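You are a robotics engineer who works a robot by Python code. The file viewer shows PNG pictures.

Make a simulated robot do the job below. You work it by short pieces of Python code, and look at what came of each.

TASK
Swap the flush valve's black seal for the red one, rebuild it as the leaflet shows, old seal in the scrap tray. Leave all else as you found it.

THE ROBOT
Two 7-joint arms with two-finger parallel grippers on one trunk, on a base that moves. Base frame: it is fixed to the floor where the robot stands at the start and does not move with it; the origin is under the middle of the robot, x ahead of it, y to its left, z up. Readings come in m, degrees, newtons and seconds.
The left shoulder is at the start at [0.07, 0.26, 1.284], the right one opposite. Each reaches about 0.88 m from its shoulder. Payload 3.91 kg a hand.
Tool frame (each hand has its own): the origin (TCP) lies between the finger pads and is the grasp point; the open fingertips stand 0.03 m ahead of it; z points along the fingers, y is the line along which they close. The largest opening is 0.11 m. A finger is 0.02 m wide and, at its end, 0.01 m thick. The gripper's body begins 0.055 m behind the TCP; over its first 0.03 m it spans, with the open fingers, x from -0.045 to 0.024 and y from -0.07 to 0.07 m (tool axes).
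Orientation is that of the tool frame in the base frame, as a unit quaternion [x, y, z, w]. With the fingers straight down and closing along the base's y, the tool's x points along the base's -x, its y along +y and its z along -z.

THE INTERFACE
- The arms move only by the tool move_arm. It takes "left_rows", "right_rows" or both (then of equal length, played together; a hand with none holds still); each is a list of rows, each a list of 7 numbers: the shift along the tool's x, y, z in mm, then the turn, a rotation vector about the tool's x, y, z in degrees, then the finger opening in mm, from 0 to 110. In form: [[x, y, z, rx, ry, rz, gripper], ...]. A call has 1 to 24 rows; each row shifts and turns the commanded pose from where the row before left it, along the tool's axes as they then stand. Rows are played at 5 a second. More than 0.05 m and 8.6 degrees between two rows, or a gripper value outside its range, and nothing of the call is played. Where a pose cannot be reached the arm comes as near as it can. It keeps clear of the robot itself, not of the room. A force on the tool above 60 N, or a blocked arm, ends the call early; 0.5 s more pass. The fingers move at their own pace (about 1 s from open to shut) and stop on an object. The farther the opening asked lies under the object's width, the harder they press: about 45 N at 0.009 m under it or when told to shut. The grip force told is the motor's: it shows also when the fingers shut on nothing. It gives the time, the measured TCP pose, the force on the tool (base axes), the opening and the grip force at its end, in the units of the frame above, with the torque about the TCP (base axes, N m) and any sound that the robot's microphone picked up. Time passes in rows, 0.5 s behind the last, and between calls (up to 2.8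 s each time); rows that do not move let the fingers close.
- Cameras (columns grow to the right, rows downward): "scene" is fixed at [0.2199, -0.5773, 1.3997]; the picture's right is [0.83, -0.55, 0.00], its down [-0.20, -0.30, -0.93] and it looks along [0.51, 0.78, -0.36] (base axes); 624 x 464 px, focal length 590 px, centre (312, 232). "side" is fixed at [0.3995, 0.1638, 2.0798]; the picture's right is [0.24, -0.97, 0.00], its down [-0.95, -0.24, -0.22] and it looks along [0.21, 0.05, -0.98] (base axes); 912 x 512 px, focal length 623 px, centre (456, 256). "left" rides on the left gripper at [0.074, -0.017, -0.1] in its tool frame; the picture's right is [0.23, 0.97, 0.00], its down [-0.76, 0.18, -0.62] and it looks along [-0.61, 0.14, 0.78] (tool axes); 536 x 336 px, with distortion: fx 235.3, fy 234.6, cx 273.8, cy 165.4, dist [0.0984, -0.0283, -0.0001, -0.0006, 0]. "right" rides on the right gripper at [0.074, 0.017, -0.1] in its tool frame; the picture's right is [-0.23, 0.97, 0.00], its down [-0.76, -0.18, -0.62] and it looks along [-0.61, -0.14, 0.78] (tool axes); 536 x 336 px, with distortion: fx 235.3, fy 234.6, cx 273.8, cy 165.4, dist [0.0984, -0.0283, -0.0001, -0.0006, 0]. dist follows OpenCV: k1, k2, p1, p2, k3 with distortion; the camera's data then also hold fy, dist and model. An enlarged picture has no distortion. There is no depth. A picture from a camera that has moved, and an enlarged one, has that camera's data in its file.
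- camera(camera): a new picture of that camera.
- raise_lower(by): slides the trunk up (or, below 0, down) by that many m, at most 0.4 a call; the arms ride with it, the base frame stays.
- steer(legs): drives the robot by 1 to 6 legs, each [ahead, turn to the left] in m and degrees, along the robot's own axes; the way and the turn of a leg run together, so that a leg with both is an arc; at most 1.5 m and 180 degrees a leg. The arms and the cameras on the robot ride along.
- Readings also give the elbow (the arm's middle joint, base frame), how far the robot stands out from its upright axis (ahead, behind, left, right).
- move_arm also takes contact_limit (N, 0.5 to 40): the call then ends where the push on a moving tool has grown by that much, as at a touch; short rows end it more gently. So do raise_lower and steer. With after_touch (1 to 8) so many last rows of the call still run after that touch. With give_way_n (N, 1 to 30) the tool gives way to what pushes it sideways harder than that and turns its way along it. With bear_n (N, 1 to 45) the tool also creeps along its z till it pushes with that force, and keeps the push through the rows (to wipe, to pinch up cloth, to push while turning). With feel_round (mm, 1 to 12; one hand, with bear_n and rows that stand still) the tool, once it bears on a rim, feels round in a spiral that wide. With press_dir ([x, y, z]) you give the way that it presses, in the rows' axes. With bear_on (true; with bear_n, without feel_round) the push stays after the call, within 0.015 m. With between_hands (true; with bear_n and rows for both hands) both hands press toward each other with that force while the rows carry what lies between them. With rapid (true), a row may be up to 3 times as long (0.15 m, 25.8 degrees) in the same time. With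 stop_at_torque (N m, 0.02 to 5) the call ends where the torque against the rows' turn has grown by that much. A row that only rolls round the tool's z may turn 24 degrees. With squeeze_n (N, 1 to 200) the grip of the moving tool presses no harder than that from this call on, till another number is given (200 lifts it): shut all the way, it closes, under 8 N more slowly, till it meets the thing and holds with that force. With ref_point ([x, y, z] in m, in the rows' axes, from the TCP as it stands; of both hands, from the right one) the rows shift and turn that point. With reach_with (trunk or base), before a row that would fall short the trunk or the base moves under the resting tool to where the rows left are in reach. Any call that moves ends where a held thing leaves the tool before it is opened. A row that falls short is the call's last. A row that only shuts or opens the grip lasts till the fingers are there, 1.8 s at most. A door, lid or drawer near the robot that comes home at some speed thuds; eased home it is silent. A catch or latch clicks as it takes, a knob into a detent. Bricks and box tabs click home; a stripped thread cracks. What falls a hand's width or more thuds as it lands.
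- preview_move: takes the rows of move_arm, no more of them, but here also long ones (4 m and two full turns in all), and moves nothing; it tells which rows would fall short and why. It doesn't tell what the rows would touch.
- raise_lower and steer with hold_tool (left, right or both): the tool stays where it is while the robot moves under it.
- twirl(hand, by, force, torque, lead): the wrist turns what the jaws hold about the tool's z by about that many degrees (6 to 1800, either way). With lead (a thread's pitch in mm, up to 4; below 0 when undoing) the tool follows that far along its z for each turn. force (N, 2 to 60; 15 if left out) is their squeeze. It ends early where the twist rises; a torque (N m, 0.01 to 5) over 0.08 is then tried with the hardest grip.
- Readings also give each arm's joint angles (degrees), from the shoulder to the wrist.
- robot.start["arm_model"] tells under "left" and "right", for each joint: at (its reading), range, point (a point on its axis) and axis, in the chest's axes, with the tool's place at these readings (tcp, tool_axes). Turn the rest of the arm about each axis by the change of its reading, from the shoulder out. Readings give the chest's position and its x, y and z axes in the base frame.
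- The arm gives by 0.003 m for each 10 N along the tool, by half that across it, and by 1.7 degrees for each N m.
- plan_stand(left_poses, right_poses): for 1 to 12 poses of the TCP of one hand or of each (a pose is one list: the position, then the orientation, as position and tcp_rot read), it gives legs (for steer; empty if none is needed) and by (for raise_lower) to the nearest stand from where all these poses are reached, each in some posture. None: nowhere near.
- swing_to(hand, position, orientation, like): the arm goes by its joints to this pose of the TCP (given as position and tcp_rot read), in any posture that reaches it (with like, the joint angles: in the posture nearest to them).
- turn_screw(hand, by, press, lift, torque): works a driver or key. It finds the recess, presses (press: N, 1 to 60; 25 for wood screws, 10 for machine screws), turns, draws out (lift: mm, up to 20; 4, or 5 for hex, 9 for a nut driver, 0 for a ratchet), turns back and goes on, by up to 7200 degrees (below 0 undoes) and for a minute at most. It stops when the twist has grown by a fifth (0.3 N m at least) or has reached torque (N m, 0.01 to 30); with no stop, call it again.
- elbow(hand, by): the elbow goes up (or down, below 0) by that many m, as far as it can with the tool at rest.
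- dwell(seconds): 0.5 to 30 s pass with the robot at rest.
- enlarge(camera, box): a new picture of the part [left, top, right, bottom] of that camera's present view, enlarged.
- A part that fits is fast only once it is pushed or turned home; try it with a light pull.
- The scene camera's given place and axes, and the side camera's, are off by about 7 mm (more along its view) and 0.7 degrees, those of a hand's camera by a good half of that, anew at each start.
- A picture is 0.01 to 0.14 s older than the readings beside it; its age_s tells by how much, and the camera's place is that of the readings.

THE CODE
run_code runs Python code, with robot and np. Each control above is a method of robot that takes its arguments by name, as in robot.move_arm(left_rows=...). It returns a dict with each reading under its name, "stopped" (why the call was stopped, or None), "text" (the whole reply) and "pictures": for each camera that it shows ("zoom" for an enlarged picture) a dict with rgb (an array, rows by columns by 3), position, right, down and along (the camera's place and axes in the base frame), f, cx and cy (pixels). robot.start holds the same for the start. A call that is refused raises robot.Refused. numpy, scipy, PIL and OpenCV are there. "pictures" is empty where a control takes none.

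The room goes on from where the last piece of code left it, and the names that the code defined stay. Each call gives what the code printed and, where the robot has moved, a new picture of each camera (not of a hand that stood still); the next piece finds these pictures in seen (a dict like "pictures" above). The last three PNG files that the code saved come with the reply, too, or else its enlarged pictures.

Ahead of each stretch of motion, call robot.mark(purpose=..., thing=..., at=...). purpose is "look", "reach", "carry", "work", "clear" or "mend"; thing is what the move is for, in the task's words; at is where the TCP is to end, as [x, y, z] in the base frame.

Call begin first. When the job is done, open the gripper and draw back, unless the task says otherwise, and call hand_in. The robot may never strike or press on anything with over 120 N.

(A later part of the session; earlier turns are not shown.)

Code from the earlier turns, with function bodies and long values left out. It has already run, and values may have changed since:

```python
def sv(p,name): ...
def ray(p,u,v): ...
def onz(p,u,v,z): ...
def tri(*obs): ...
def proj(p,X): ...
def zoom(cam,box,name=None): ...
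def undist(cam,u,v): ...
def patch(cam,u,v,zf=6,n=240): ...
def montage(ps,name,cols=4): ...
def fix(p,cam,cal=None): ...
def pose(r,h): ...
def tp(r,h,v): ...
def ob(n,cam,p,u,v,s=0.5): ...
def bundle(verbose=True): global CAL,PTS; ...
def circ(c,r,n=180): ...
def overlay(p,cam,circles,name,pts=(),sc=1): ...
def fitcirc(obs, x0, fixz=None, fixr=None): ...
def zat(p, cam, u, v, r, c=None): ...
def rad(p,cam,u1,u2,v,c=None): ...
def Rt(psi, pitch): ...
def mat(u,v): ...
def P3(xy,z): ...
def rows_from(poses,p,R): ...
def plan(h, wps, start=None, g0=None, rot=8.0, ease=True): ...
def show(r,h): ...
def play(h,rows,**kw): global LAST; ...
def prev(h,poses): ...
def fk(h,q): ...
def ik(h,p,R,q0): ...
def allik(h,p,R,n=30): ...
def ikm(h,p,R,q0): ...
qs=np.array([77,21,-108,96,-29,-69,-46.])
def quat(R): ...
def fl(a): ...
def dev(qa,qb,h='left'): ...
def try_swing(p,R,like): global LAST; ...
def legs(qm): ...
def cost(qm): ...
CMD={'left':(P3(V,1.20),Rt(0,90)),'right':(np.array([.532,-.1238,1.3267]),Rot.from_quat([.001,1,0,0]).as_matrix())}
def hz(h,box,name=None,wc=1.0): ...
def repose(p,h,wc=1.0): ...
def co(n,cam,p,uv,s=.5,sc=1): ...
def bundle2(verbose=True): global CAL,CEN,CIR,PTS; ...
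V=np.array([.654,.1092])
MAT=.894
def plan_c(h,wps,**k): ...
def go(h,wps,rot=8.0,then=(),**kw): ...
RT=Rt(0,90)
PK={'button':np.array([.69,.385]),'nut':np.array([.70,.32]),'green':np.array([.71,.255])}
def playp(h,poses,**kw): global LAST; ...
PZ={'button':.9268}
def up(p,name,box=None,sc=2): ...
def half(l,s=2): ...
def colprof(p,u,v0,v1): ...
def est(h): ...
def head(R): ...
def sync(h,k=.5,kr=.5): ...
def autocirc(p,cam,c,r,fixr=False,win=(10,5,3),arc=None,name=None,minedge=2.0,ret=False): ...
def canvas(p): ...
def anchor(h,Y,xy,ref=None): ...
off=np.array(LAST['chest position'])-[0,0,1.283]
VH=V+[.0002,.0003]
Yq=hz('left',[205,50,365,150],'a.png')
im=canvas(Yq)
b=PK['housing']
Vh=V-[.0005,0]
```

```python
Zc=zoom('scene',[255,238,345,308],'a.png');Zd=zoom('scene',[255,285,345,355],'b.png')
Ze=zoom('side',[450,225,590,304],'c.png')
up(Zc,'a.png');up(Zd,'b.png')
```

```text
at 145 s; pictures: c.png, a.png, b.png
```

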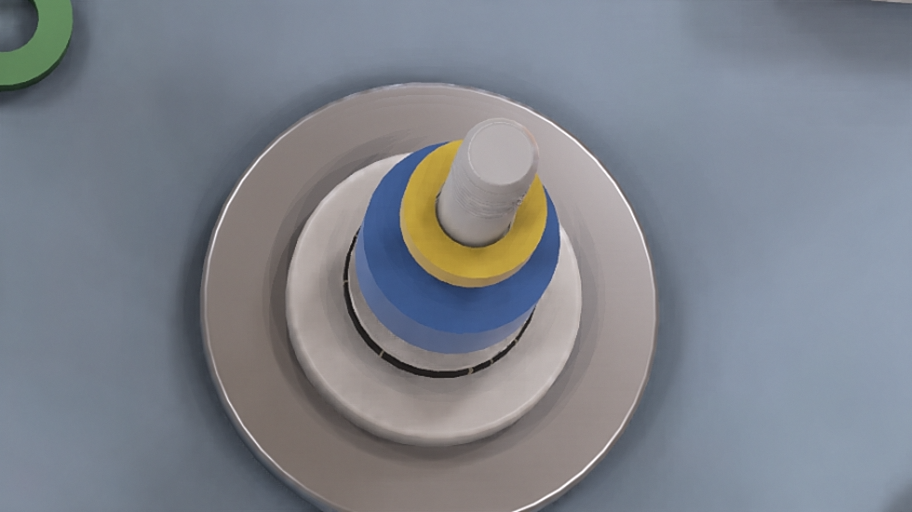

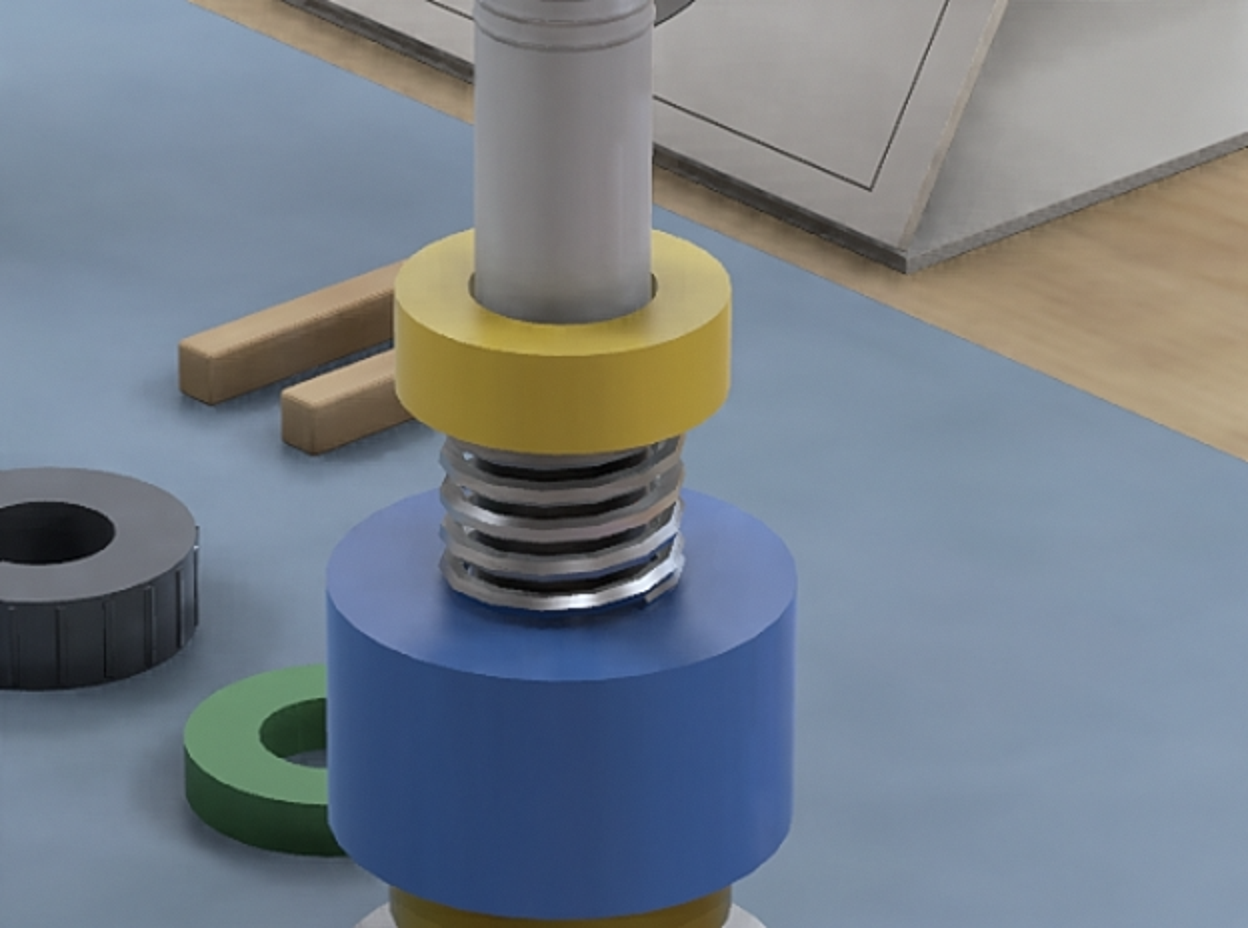

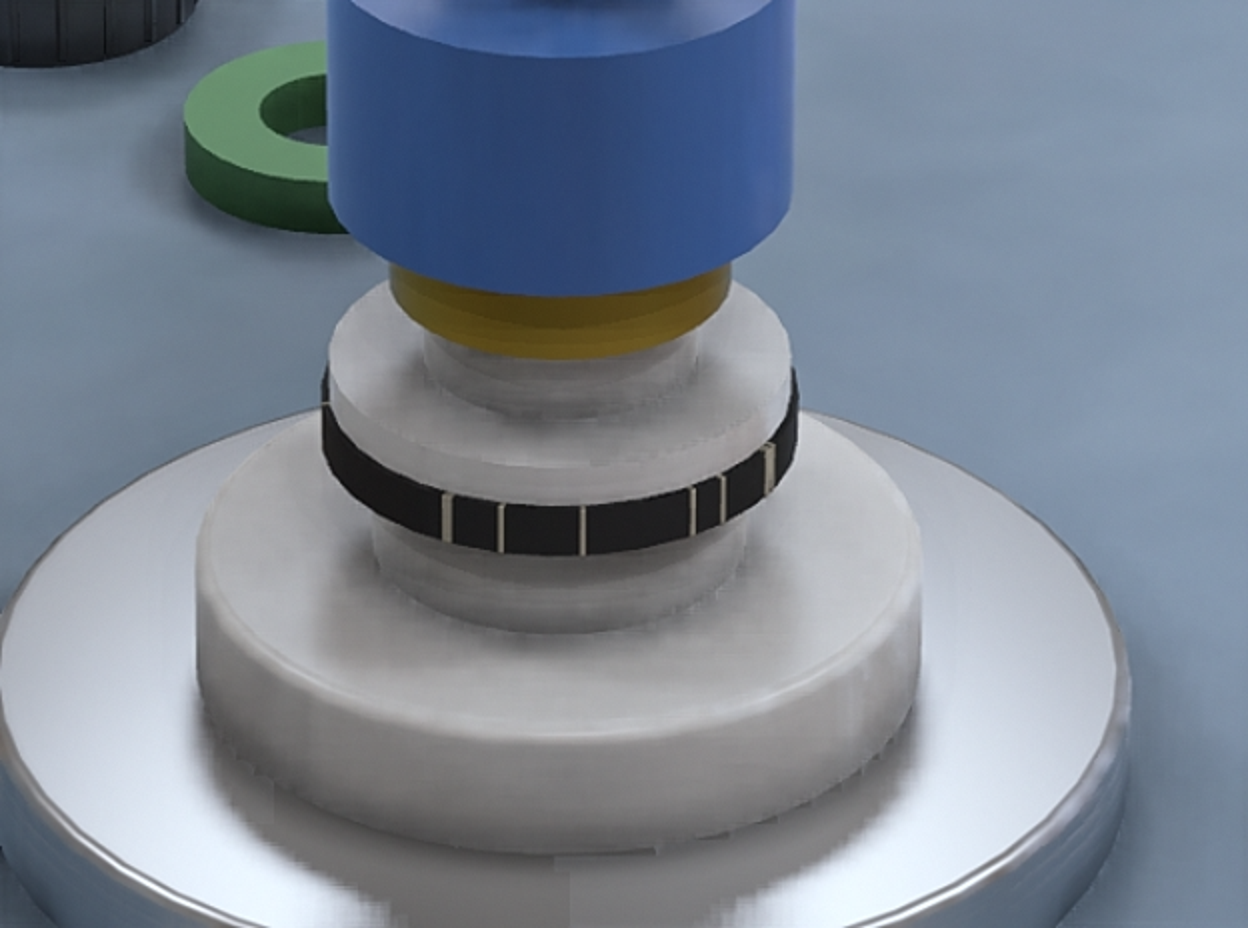

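```python
def Rr(p,u1,u2,v): return rad(p,'scene',u1/2,u2/2,v/2)
def Zz(p,v,r,u=562): return zat(p,'scene',u/2,v/2,r/1000)
print('yellow',Rr(Zc,394,732,300),Zz(Zc,355,19.1),Zz(Zc,454,19.1),'hole',Rr(Zc,470,657,288),'stem',Rr(Zc,475,652,200))
print('spring',Rr(Zc,441,685,520),Zz(Zc,611,13))
print('blue',Rr(Zc,327,797,590),Zz(Zc,681,27),Zz(Zc,919,27))
print('brown',Rr(Zd,390,731,272),Zz(Zd,359,19.8))
print('boss',Rr(Zd,423,698,345),Zz(Zd,420,16))
print('flange',Rr(Zd,329,792,360),Zz(Zd,467,27),Zz(Zd,504,27))
print('seal',Rr(Zd,321,799,400),Zz(Zd,506,27.9),Zz(Zd,555,27.9))
print('seat',Rr(Zd,373,746,530),Zz(Zd,632,22))
print('ped',Rr(Zd,196,921,580),Zz(Zd,735,42),Zz(Zd,853,43))
RS=Rt(0,30)
def tcp_for(c,zlow,R,s=.005):
    # TCP so that the pad's lowest corner is at height zlow and s beyond the axis c
    hd=R[:,2].copy();hd[2]=0;hd/=np.linalg.norm(hd)
    return P3(c,zlow)+hd*s-R@np.array([-.01,0,.03])
for psi in(0,-15):
  for nm,c,z in[('Vlow',V,.95),('Vhi',V,1.125),('p1',[.58,.47],.896),('p4',[.58,.265],.896),('p1b',[.6,.44],1.0)]:
    p=tcp_for(c,z,Rt(psi,30));q,e,mg=ikm('left',p-off,Rt(psi,30),qs);print(psi,nm,p,q.round(0),round(e,2),round(mg),fk('left',q)[2][3]+off)
```

```text
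yellow [18.99  0.13] 1.0379 1.0259 hole [10.5   0.18] stem [9.9  0.16]
spring [13.87  0.16] 1.0035
blue [26.79  0.08] 1.0019 0.9721
brown [19.76 -0.05] 0.96
boss [16.   -0.05] 0.95
flange [26.94 -0.03] 0.9502 0.9454
seal [27.88 -0.08] 0.9456 0.9393
seat [21.91 -0.12] 0.9256
ped [42.65 -0.19] 0.9243 0.9095
0 Vlow [0.638  0.1092 0.9737] [ 63.  28. -97. 118. -16. -90. -68.] 0.0 25 [0.4712 0.4117 1.1317]
0 Vhi [0.638  0.1092 1.1487] [ 127.   -7. -135.  130.  -72.  -44.   50.] 0.02 12 [0.4724 0.1918 1.4987]
0 p1 [0.564  0.47   0.9197] [  48.   78. -107.  115.   34.  -33. -107.] 0.0 29 [0.2346 0.6243 1.2138]
0 p4 [0.564  0.265  0.9197] [  80.   30. -134.  127.  -69.  -95.   16.] 0.03 13 [0.492  0.429  1.2101]
0 p1b [0.584  0.44   1.0237] [  67.   84. -104.  129.   10.  -44.  -95.] 0.0 15 [0.2204 0.6334 1.2578]
-15 Vlow [0.6386 0.1133 0.9737] [  64.   35. -107.  120.   25.  -71. -109.] 0.01 24 [0.4522 0.452  1.1396]
-15 Vhi [0.6386 0.1133 1.1487] [ 119.   15. -125.  133.  -61.  -55.    9.] 0.01 11 [0.4942 0.3355 1.4584]
-15 p1 [0.5646 0.4741 0.9197] [  49.   82. -104.  109.   25.  -13. -107.] 0.0 35 [0.2202 0.6299 1.23  ]
-15 p4 [0.5646 0.2691 0.9197] [  82.   22. -147.  126.  -84. -103.   37.] 15.92 0 [0.5128 0.3845 1.217 ]
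-15 p1b [0.5846 0.4441 1.0237] [  68.   88. -103.  123.    4.  -22.  -99.] 0.0 21 [0.1985 0.637  1.2691]
at 145 s; pictures: none, as the robot has not moved
```

```python
def seq(pit,hv,hp):
    Rv,Rp=Rt(hv,pit),Rt(hp,pit);L=[(P3(PK['housing'],1.12),RT),(np.array([.6,.3,1.13]),Rt(hv,60))]
    pv=lambda z:(tcp_for(V,z,Rv),Rv)
    L+=[(pv(1.04)[0]-Rv[:,2]*.05,Rv),pv(1.028),pv(1.12),(tcp_for([.61,.46],1.05,Rp),Rp),(tcp_for([.61,.46],.896,Rp),Rp),(tcp_for([.6,.3],1.0,Rp),Rp),(pv(.975)[0]-Rv[:,2]*.05,Rv),pv(.952),pv(1.04),pv(1.12),(tcp_for([.61,.255],1.05,Rp),Rp),(tcp_for([.61,.255],.896,Rp),Rp),(pv(.975)[0]-Rv[:,2]*.05,Rv),pv(.952),pv(1.12)]
    return L
for pit in(30,37):
    for hv,hp in[(0,0),(-15,0),(-15,15),(-30,0),(10,10)]:
        print(pit,hv,hp,end=': ');prev('left',seq(pit,hv,hp))
```

```text
30 0 0: left hand would fall short: row 3, 9, 14 (row 3: the arm would meet the robot's body; short by 0.008 m and 1.0 degrees; another posture of the arm reaches the last pose; with reach_with the robot looks for a place from which the rows are in reach)
30 -15 0: left hand would fall short: row 10, 13, 14, 15 (row 10: the arm can't take that pose from this posture; short by 0.061 m and 0.0 degrees; another posture of the arm reaches the last pose; with reach_with the robot looks for a place from which the rows are in reach)
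30 -15 15: left hand would fall short: row 8, 9, 10, 11, 12, 16 (row 8: joint 5, 7 at its end (1 is at the shoulder); short by 0.085 m and 0.0 degrees; another posture of the arm reaches the last pose; with reach_with the robot looks for a place from which the rows are in reach)
30 -30 0: left hand would fall short: row 13, 14, 15, 16, 17 (row 13: joint 3, 4, 5 at its end (1 is at the shoulder); short by 0.031 m and 6.0 degrees; another posture of the arm reaches the last pose; with reach_with the robot looks for a place from which the rows are in reach)
30 10 10: left hand would fall short: row 3, 4, 6, 8, 9, 10, 11, 12, 13, 14, 15, 16, 17 (row 3: the arm would meet the robot's body; short by 0.018 m and 3.0 degrees; another posture of the arm reaches the last pose; with reach_with the robot looks for a place from which the rows are in reach)
37 0 0: left hand would fall short: row 14 (row 14: joint 3 at its end (1 is at the shoulder); short by 0.037 m and 0.0 degrees; another posture of the arm reaches the last pose; with reach_with the robot looks for a place from which the rows are in reach)
37 -15 0: left hand would fall short: row 14 (row 14: joint 3 at its end (1 is at the shoulder); short by 0.037 m and 0.0 degrees; another posture of the arm reaches the last pose; with reach_with the robot looks for a place from which the rows are in reach)
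37 -15 15: left hand would fall short: row 8, 9, 14, 15 (row 8: joint 3, 5 at its end (1 is at the shoulder); short by 0.056 m and 0.0 degrees; another posture of the arm reaches the last pose; with reach_with the robot looks for a place from which the rows are in reach)
37 -30 0: left hand would fall short: row 14 (row 14: joint 3 at its end (1 is at the shoulder); short by 0.037 m and 0.0 degrees; another posture of the arm reaches the last pose; with reach_with the robot looks for a place from which the rows are in reach)
37 10 10: left hand would fall short: row 8, 9, 14, 15 (row 8: joint 3, 5 at its end (1 is at the shoulder); short by 0.025 m and 0.0 degrees; another posture of the arm reaches the last pose; with reach_with the robot looks for a place from which the rows are in reach)
at 145 s; pictures: scene, side
```

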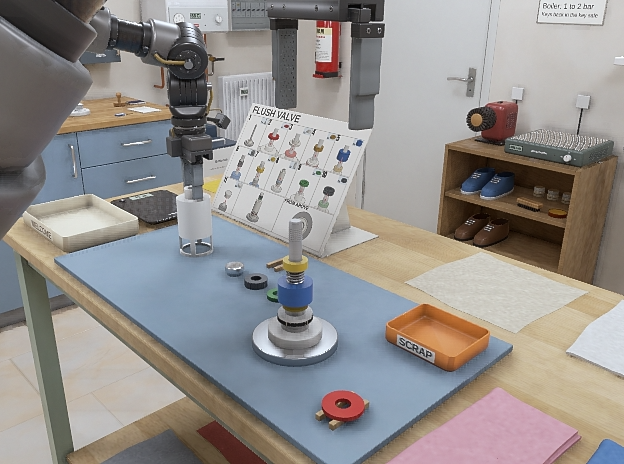

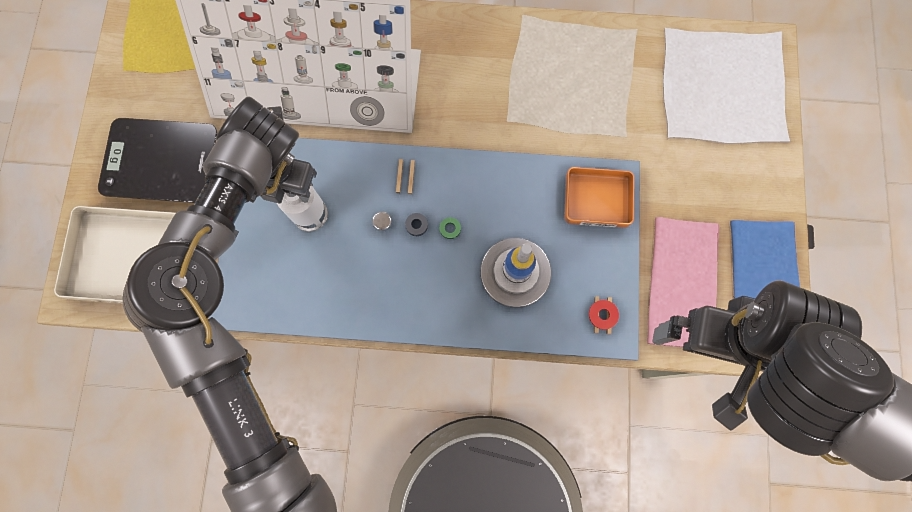

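```python
def seq2(pit,hv,hp,sh,xr=.59):
    Rv,Rp=Rt(hv,pit),Rt(hp,pit);L=[(np.array([.6,.3,1.13]),Rt(hv,60))]
    pv=lambda z:(tcp_for(V,z,Rv),Rv)
    hd=np.array([np.cos(np.radians(hv)),np.sin(np.radians(hv)),0])
    L+=[(pv(1.04)[0]-hd*.05,Rv),pv(1.028),pv(1.12),(tcp_for([xr,.46],1.03,Rp),Rp),(tcp_for([xr,.46],.896,Rp),Rp),(tcp_for([.58,.3],.98,Rp),Rp),(pv(.975)[0]-hd*.05,Rv),pv(.952),pv(1.04),pv(1.12),(tcp_for([xr,.255],1.05,Rp),Rp),(tcp_for([xr,.255],.896,Rp),Rp),(pv(.975)[0]-hd*.05,Rv),pv(.952),pv(1.12)]
    return [(P3(PK['housing'],1.12),RT)]+[(p+sh,R) for p,R in L]
for sh in([.06,0,0],[.1,0,0],[.13,0,0],[0,0,-.1],[.06,0,-.05],[.1,0,.05]):
  for pit in(30,36):
    for hv,hp in[(0,0),(-15,0)]:
        r=robot.preview_move(left_rows=rows_from([(p,R,60) for p,R in seq2(pit,hv,hp,np.array(sh))],*CMD['left']));print(sh,pit,hv,hp,r['text'][:150].replace('left hand would fall short',''))
```

```text
[0.06, 0, 0] 30 0 0 : row 15, 16 (row 15: joint 5, 7 at its end (1 is at the shoulder); short by 0.08 m and 0.0 degrees; another posture of the 
[0.06, 0, 0] 30 -15 0 every row is in reach
[0.06, 0, 0] 36 0 0 every row is in reach
[0.06, 0, 0] 36 -15 0 every row is in reach
[0.1, 0, 0] 30 0 0 every row is in reach
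[0.1, 0, 0] 30 -15 0 every row is in reach
[0.1, 0, 0] 36 0 0 every row is in reach
[0.1, 0, 0] 36 -15 0 every row is in reach
[0.13, 0, 0] 30 0 0 every row is in reach
[0.13, 0, 0] 30 -15 0 every row is in reach
[0.13, 0, 0] 36 0 0 every row is in reach
[0.13, 0, 0] 36 -15 0 every row is in reach
[0, 0, -0.1] 30 0 0 : row 3, 4, 6, 7, 8, 14 (row 3: joint 3, 5 at its end (1 is at the shoulder); short by 0.05 m and 8.0 degrees; another postu
[0, 0, -0.1] 30 -15 0 : row 3, 6, 7, 8, 14, 16, 17 (row 3: the arm can't take that pose from this posture; short by 0.03 m and 5.0 degrees; anothe
[0, 0, -0.1] 36 0 0 : row 3, 9, 14, 15 (row 3: joint 3, 5 at its end (1 is at the shoulder); short by 0.006 m and 1.0 degrees; another posture o
[0, 0, -0.1] 36 -15 0 : row 13, 14, 15, 16, 17 (row 13: joint 3, 5 at its end (1 is at the shoulder); short by 0.033 m and 3.0 degrees; another po
[0.06, 0, -0.05] 30 0 0 : row 15 (row 15: joint 5, 7 at its end (1 is at the shoulder); short by 0.021 m and 0.0 degrees; another posture of the arm
[0.06, 0, -0.05] 30 -15 0 : row 14, 17 (row 14: the arm can't take that pose from this posture; short by 0.151 m and 0.0 degrees; another posture of t
[0.06, 0, -0.05] 36 0 0 every row is in reach
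[0.06, 0, -0.05] 36 -15 0 every row is in reach
[0.1, 0, 0.05] 30 0 0 every row is in reach
[0.1, 0, 0.05] 30 -15 0 every row is in reach
[0.1, 0, 0.05] 36 0 0 every row is in reach
[0.1, 0, 0.05] 36 -15 0 every row is in reach
at 145 s; pictures: scene, side
```

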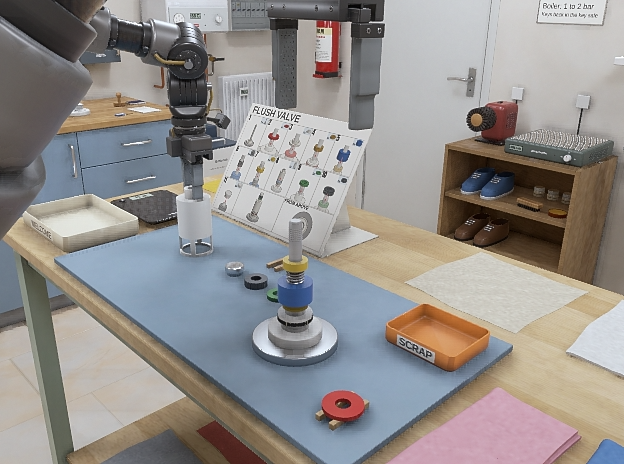

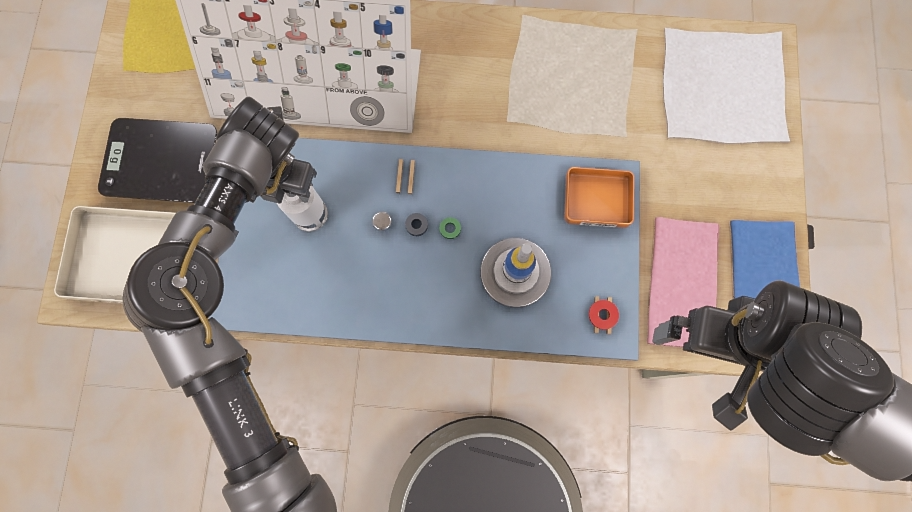

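```python
Zt=zoom('side',[530,150,682,235],'a.png');Zu=zoom('scene',[375,290,500,383],'b.png')
def seqR(pit,hv,sh,tray=(.805,-.02),tp_=35,ht=15):
    Rv=Rt(hv,pit);hd=np.array([np.cos(np.radians(hv)),np.sin(np.radians(hv)),0]);pv=lambda z:(tcp_for(V,z,Rv),Rv)
    Rs_=Rt(15,pit);sc=PTS['seal'][:2]
    L=[(np.array([.53,-.1,1.2]),Rt(-90,75)),(np.array([.53,0,1.08]),Rt(hv-20,50)),(pv(.95)[0]-hd*.05,Rv),pv(.93),pv(1.02),pv(1.11),(tcp_for(tray,1.02,Rt(ht,tp_)),Rt(ht,tp_)),(tcp_for(tray,.9,Rt(ht,tp_)),Rt(ht,tp_)),(tcp_for(tray,.98,Rt(ht,tp_)),Rt(ht,tp_)),(tcp_for(sc,.98,Rs_),Rs_),(tcp_for(sc,.896,Rs_),Rs_),(tcp_for(sc,1.11,Rs_),Rs_),pv(1.11),pv(1.02),pv(.93),(pv(.95)[0]-hd*.08,Rv)]
    return [(p+sh,R) for p,R in L]
def seqR2(*a,**k):
    L=seqR(*a,**k);L[0]=(L[0][0],Rt(100,75));L[1]=(L[1][0],Rt(40,50));return L
for sh in([.08,0,0],[.1,0,0],[.1,0,.05],[.1,0,.1]):
  for f in(seqR,seqR2):
    for hv in(15,30):
        r=robot.preview_move(right_rows=rows_from([(p,R,60) for p,R in f(33,hv,np.array(sh))],*CMD['right']));print(sh,f.__name__,hv,r['text'][:170].replace('right hand would fall short',''))
```

```text
[0.08, 0, 0] seqR 15 every row is in reach
[0.08, 0, 0] seqR 30 every row is in reach
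[0.08, 0, 0] seqR2 15 : row 1, 2, 3, 4, 5, 6, 7, 8, 9, 10, 11, 12, 13, 14, 15, 16 (row 1: joint 5, 7 at its end (1 is at the shoulder); short by 0.149 m and 80.0 deg
[0.08, 0, 0] seqR2 30 : row 1, 2, 3, 4, 5, 6, 7, 8, 9, 10, 11, 12, 13, 14, 15, 16 (row 1: joint 5, 7 at its end (1 is at the shoulder); short by 0.149 m and 80.0 deg
[0.1, 0, 0] seqR 15 every row is in reach
[0.1, 0, 0] seqR 30 every row is in reach
[0.1, 0, 0] seqR2 15 : row 1, 2, 3, 4, 5, 6, 7, 8, 9, 10, 11, 12, 13, 14, 15, 16 (row 1: joint 5, 7 at its end (1 is at the shoulder); short by 0.16 m and 80.0 degr
[0.1, 0, 0] seqR2 30 : row 1, 2, 3, 4, 5, 6, 7, 8, 9, 10, 11, 12, 13, 14, 15, 16 (row 1: joint 5, 7 at its end (1 is at the shoulder); short by 0.16 m and 80.0 degr
[0.1, 0, 0.05] seqR 15 every row is in reach
[0.1, 0, 0.05] seqR 30 every row is in reach
[0.1, 0, 0.05] seqR2 15 : row 1, 2, 3, 4, 5, 6, 7, 8, 9, 10, 11, 12, 13, 14, 15, 16 (row 1: joint 5, 7 at its end (1 is at the shoulder); short by 0.126 m and 80.0 deg
[0.1, 0, 0.05] seqR2 30 : row 1, 2, 3, 4, 5, 6, 7, 8, 9, 10, 11, 12, 13, 14, 15, 16 (row 1: joint 5, 7 at its end (1 is at the shoulder); short by 0.126 m and 80.0 deg
[0.1, 0, 0.1] seqR 15 every row is in reach
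[0.1, 0, 0.1] seqR 30 every row is in reach
[0.1, 0, 0.1] seqR2 15 : row 1, 2, 3, 4, 5, 6, 7, 8, 9, 10, 11, 12, 13, 14, 15, 16 (row 1: joint 5, 7 at its end (1 is at the shoulder); short by 0.103 m and 80.0 deg
[0.1, 0, 0.1] seqR2 30 : row 1, 2, 3, 4, 5, 6, 7, 8, 9, 10, 11, 12, 13, 14, 15, 16 (row 1: joint 5, 7 at its end (1 is at the shoulder); short by 0.103 m and 80.0 deg
at 145 s; pictures: scene, side, a.png, b.png
```

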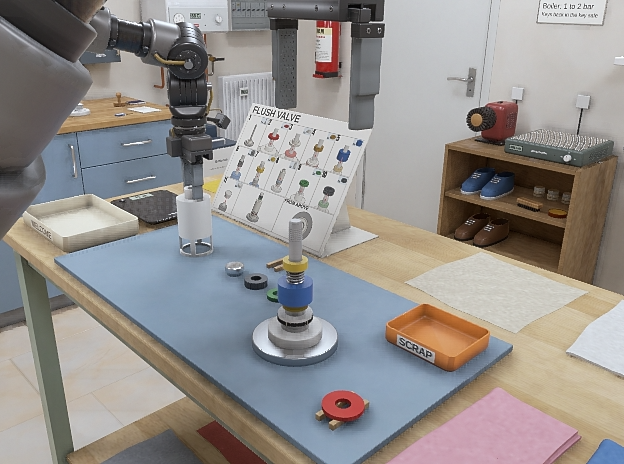

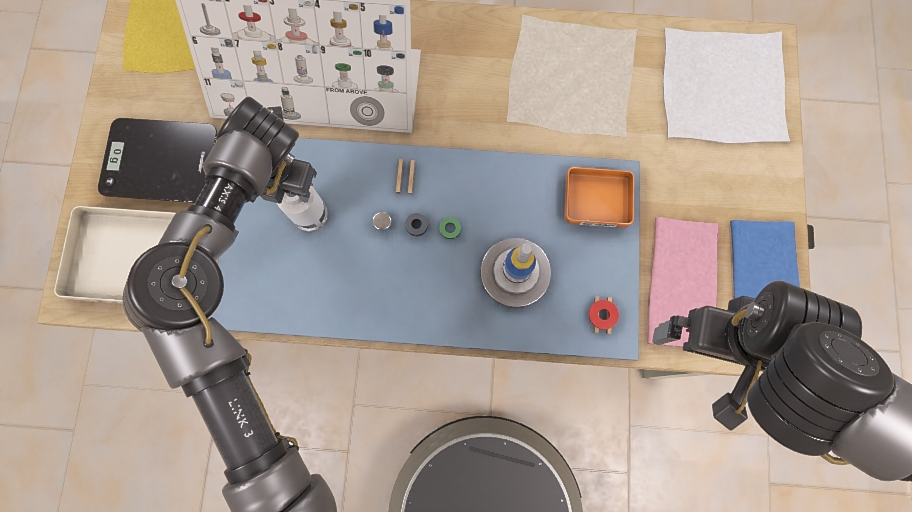

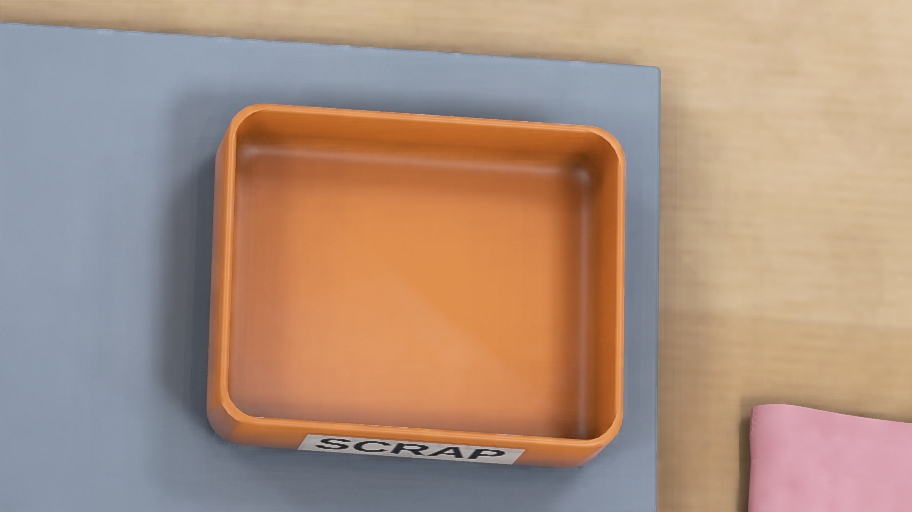

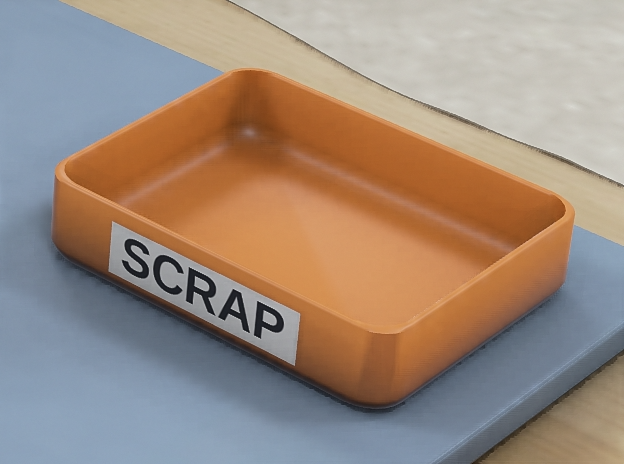

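```python
sync('left',.7);p0,R0=CMD['left'];PK['housing']=p0[:2].copy();PZ['housing']=1.0488
go('left',[(P3(p0,1.0488),R0,0,2)],then=[0,54])
robot.mark(purpose='clear',thing='valve housing',at=fl(P3(p0,1.11)))
go('left',[(P3(p0,1.11),R0,56,25)])
PIT=33;RV=Rt(-10,PIT);RP=Rt(0,PIT);HD=np.array([np.cos(np.radians(-10)),np.sin(np.radians(-10)),0])
def gv(zlow,s=.003,c=None): return tcp_for(V if c is None else c,zlow,RV,s)
robot.mark(purpose='reach',thing='yellow ring',at=fl(gv(1.028)))
LAST=robot.steer(legs=[[-0.095,0]]);show(LAST,'left');print(LAST['robot x, y, heading'])
for h in('left','right'): CMD[h]=est(h)
wp=[(np.array([.56,.3,1.115]),Rt(-8,58),58,42,.1),(gv(1.04)-HD*.07,RV,60,40,.03),(gv(1.033)-HD*.03,RV,60,25)]
r=robot.preview_move(left_rows=rows_from(plan_c('left',wp),*CMD['left'])[:24]);print(r['text'],len(plan_c('left',wp)))
```

```text
t=145.9 left p=[0.6722 0.53   1.0494] pitch=89.84 head=0.1 roll=0.11 F=[0.3, 0.8, -0.8] T=[0.0, -0.01, 0.0] w=0.0537 gf=0.0 stop=None
   j [110.8, 45.0, -132.6, 64.6, -71.0, 24.9, -71.6] elbow [0.4329, 0.5088, 1.3655] chest [0.0917, 0.0009, 1.2833] {}
   cmd [0.6707 0.5294 1.0488] diff mm [1.4883 0.6122 0.6   ] meanF [-0.42, -0.12, -0.03]
t=147.4 left p=[0.6706 0.5301 1.1093] pitch=89.84 head=0.1 roll=0.11 F=[-0.5, 0.3, 0.4] T=[-0.03, 0.01, 0.0] w=0.0604 gf=0.0 stop=None
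   j [117.3, 43.6, -133.5, 63.0, -77.6, 28.1, -74.9] elbow [0.4275, 0.5046, 1.3973] chest [0.0917, 0.0009, 1.2833] {}
   cmd [0.6707 0.5294 1.11  ] diff mm [-0.1117  0.7122 -0.7   ] meanF None
t=149.0 left p=[0.5718 0.5311 1.1127] pitch=89.84 head=0.2 roll=0.11 F=[-0.8, -0.1, -0.4] T=[-0.02, -0.05, 0.01] w=0.0557 gf=0.0 stop=None
   j [117.4, 43.7, -133.5, 63.0, -77.6, 28.1, -74.9] elbow [0.3368, 0.5062, 1.4] chest [-0.0071, 0.0009, 1.2844] {}
[-0.0004, -0.0018, -0.1]
every row is in reach 13
at 149 s; pictures: scene, right, left, side
```

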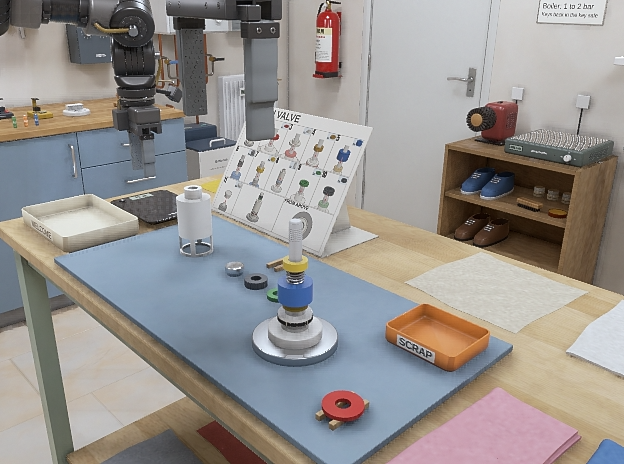

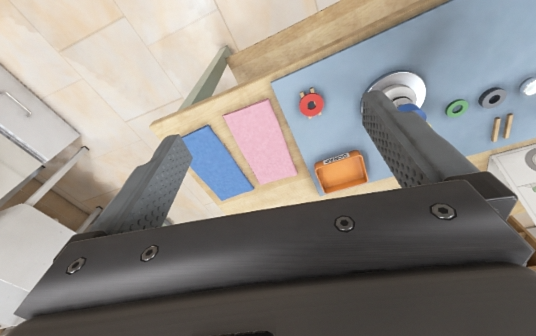

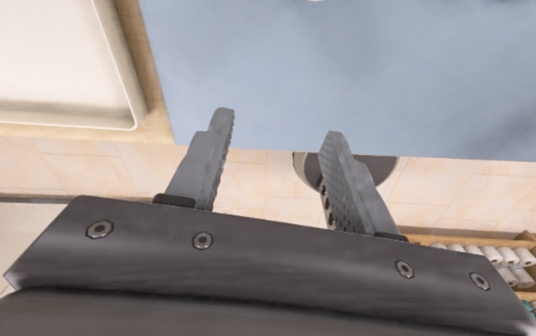

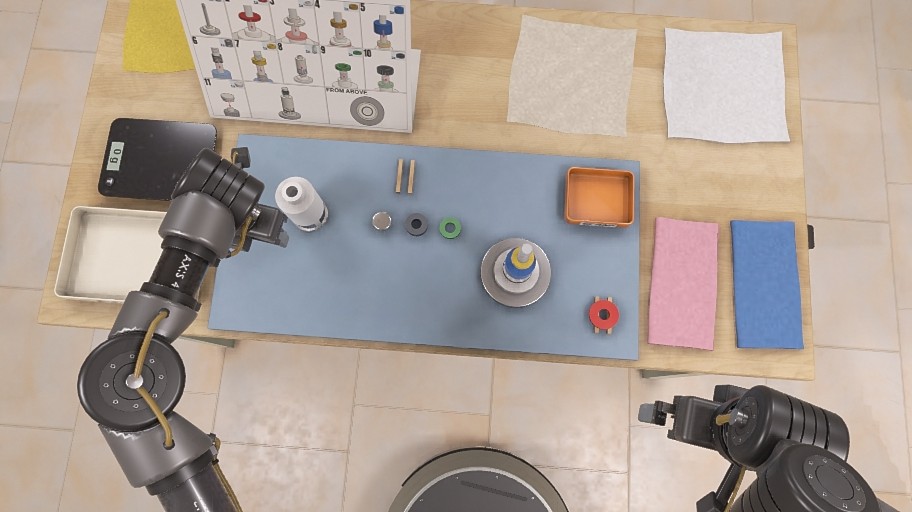

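```python
go('left',wp)
sync('left',.6)
Yq=hz('left',[195,40,375,153],'a.png');Zq=zoom('scene',[190,160,370,310],'b.png')
im=canvas(Yq)
g=autocirc(Yq,'left',P3(V,1.0379),.019,name=im);hh=autocirc(Yq,'left',P3(V,1.0019),.0268,name=im);im.save('a.png')
print(Yq['tcp'],CMD['left'][0])
```

```text
t=153.0 left p=[0.6139 0.1177 1.0534] pitch=33.31 head=-10.0 roll=0.10 F=[0.8, 0.1, 0.2] T=[0.0, -0.01, 0.02] w=0.0596 gf=0.0 stop=None
   j [100.2, 21.9, -117.8, 114.0, -48.2, -56.0, -19.3] elbow [0.4247, 0.3765, 1.3329] chest [-0.0017, -0.0003, 1.2838] {}
   cmd [0.608  0.1173 1.0577] diff mm [ 5.904   0.3882 -4.3259] meanF None
  circle [0.6537 0.1082] r 19.03 inl 94 / 120
  circle [0.6537 0.1083] r 26.97 inl 42 / 120
[0.6126 0.1181 1.0544] [0.6112 0.1178 1.0554]
at 153 s; pictures: scene, right, left, side, b.png, a.png
```

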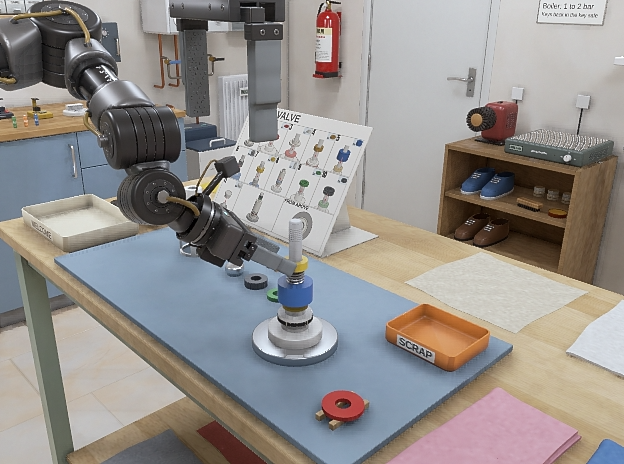

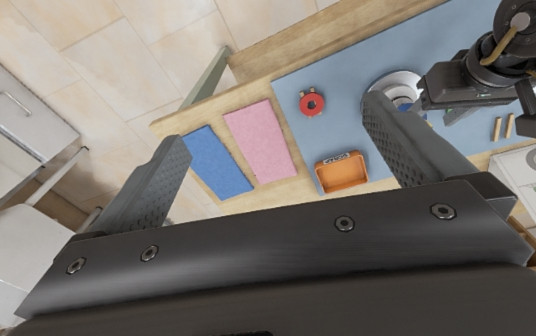

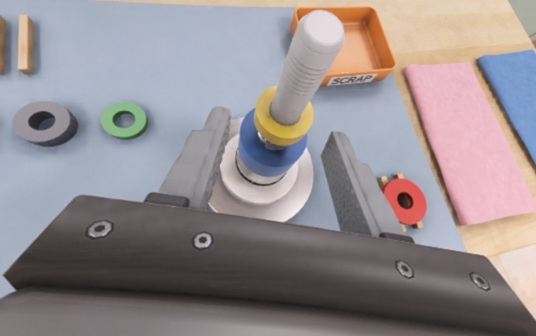

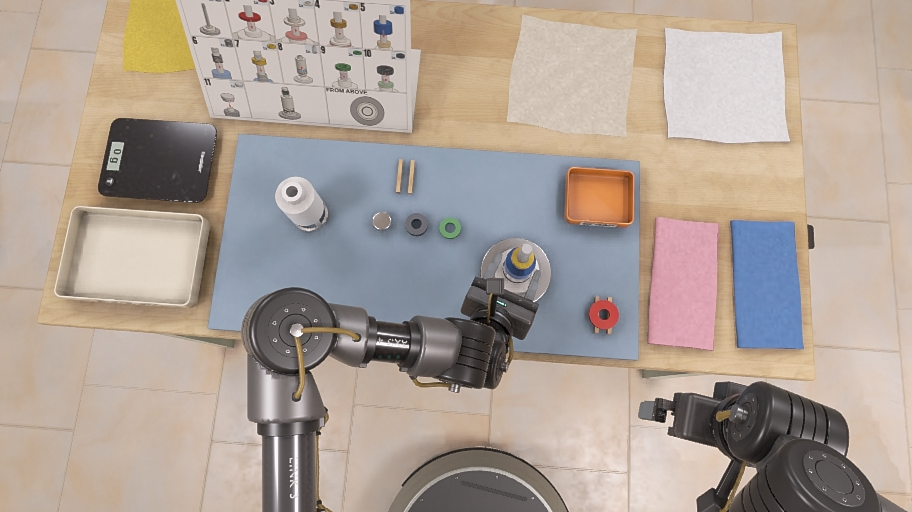

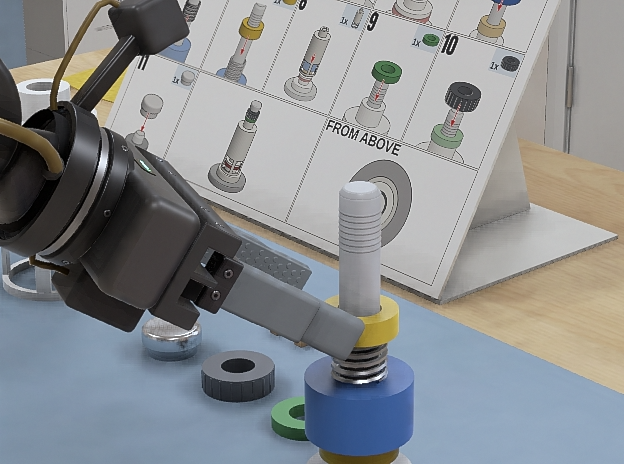

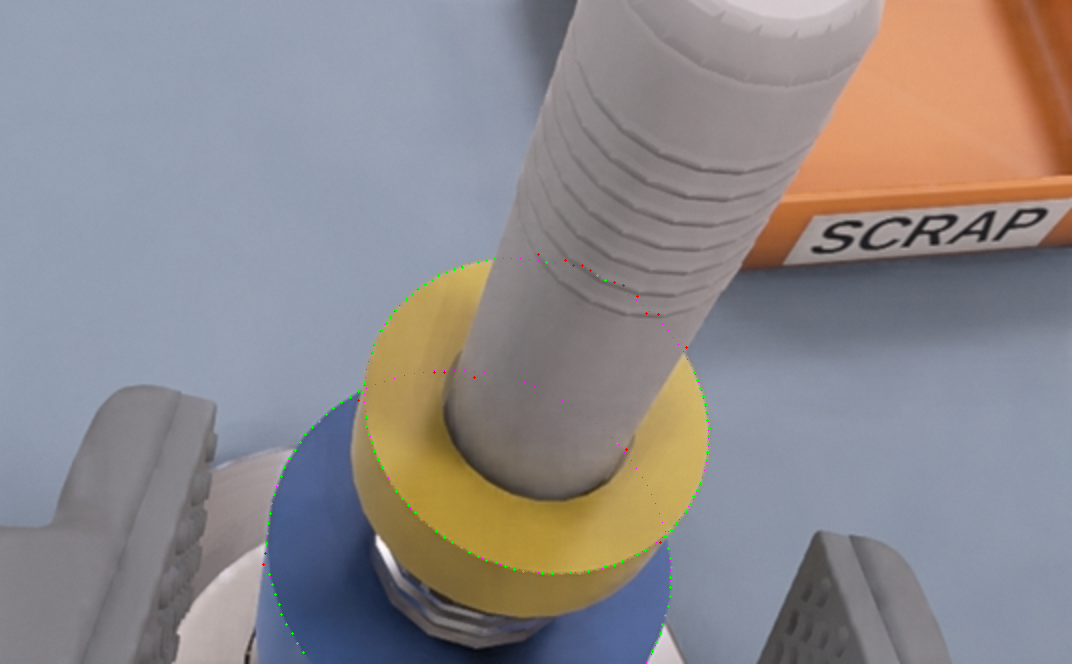

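```python
sync('left',1,.7)
Yq=hz('left',[195,40,375,153],'a.png',wc=0)
g=autocirc(Yq,'left',P3(V,1.0379),.019);print(Yq['tcp'],CMD['left'][0])
anchor('left',Yq,g)
go('left',[(gv(1.028),RV,54,15)],then=[0,0],squeeze_n=20)
YY0=hz('left',[195,70,375,183],'a.png');Zq=zoom('scene',[235,225,335,300],'b.png')
```

```text
circle [0.6541 0.1085] r 18.95 inl 94 / 120
[0.6133 0.1182 1.0539] [0.6133 0.1182 1.0539]
t=155.4 left p=[0.6362 0.1119 1.053 ] pitch=32.66 head=-10.2 roll=-0.07 F=[-0.2, 0.4, 1.0] T=[-0.02, 0.01, -0.03] w=0.0367 gf=17.5 stop=None
   j [99.4, 21.3, -117.7, 109.0, -43.4, -54.0, -25.2] elbow [0.4268, 0.374, 1.3255] chest [-0.0017, -0.0005, 1.2838] {}
   cmd [0.6375 0.1121 1.0527] diff mm [-1.3402 -0.2023  0.2741] meanF [-0.11, 0.29, -0.21]
at 155 s; pictures: scene, left, side, a.png, b.png
```

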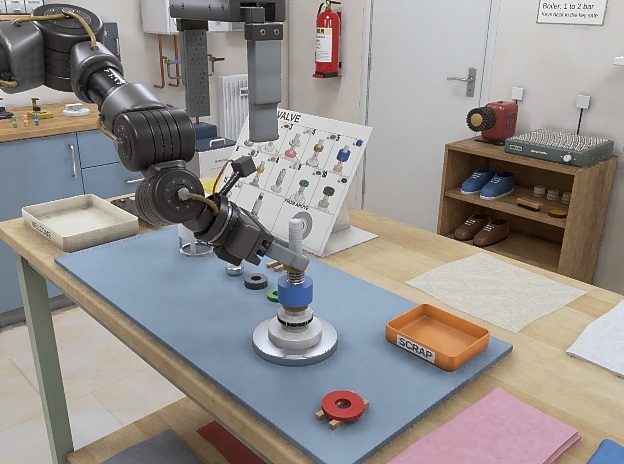

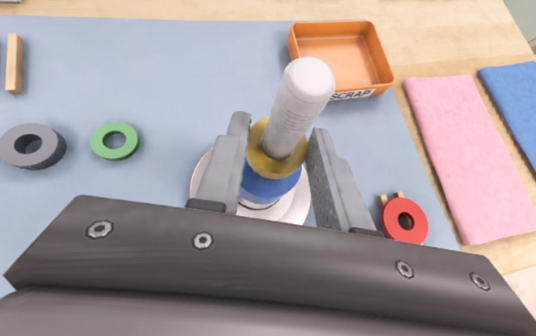

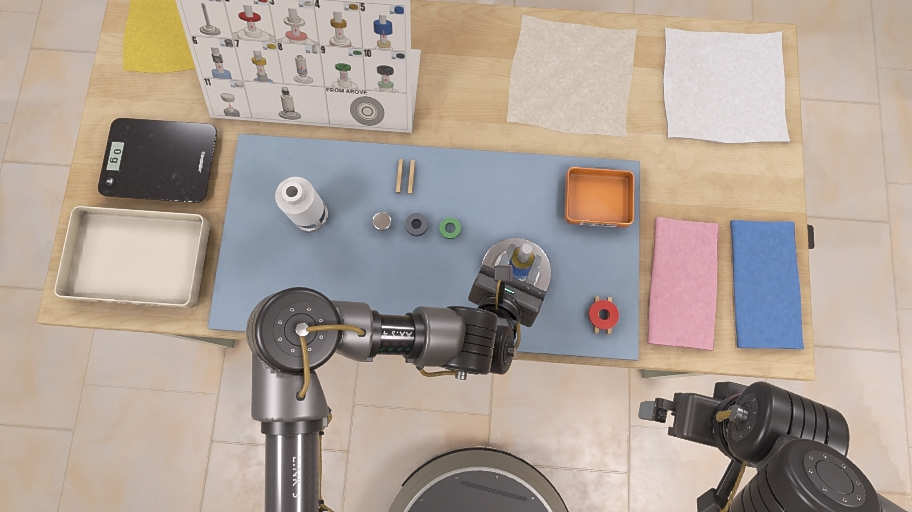

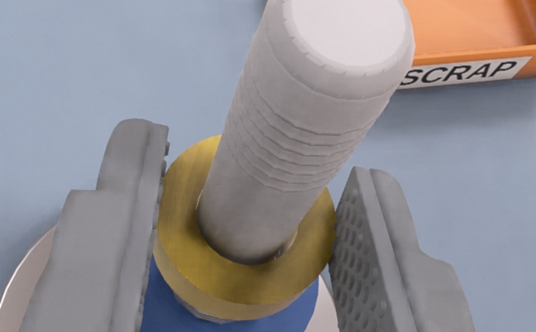

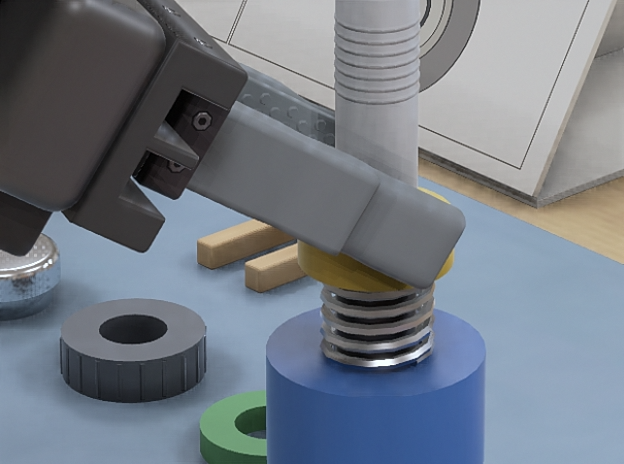

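```python
PK.update(yellow=np.array([.585,.45]),spring=np.array([.59,.39]),blue=np.array([.595,.32]),brown=np.array([.60,.252]))
def gp(name,zlow,s=.003): return tcp_for(PK[name],zlow,RP,s)
def park(name,zb,zlow,s=.003):
    d=zlow-zb;top=1.0995+d
    return go('left',[(gv(top+.004,s),RV,0,12),(gv(top+.022,s),RV,0,20,.012),(tcp_for((V+PK[name])/2+[-.01,.02],top+.005,Rt(-5,PIT),s),Rt(-5,PIT),0,42,.07),(gp(name,MAT+d+.07,s),RP,0,42,.05),(gp(name,MAT+d+.008,s),RP,0,28),(gp(name,MAT+d,s),RP,0,4)])
robot.mark(purpose='carry',thing='yellow ring',at=fl(gp('yellow',.896)))
park('yellow',1.026,1.028)
Yq=hz('left',[195,70,375,183],'a.png');Zq=zoom('scene',[110,210,230,300],'b.png')
```

```text
t=160.1 left p=[0.569  0.4481 0.9218] pitch=33.03 head=0.0 roll=0.00 F=[-0.4, 0.4, 0.9] T=[0.04, -0.06, 0.03] w=0.0367 gf=17.2 stop=None
   j [75.2, 67.5, -122.3, 105.7, 14.7, -36.6, -86.8] elbow [0.2281, 0.5995, 1.2268] chest [-0.0017, -0.0004, 1.2839] {}
   cmd [0.5683 0.45   0.9207] diff mm [ 0.7137 -1.9     1.0741] meanF None
at 160 s; pictures: scene, left, side, a.png, b.png
```

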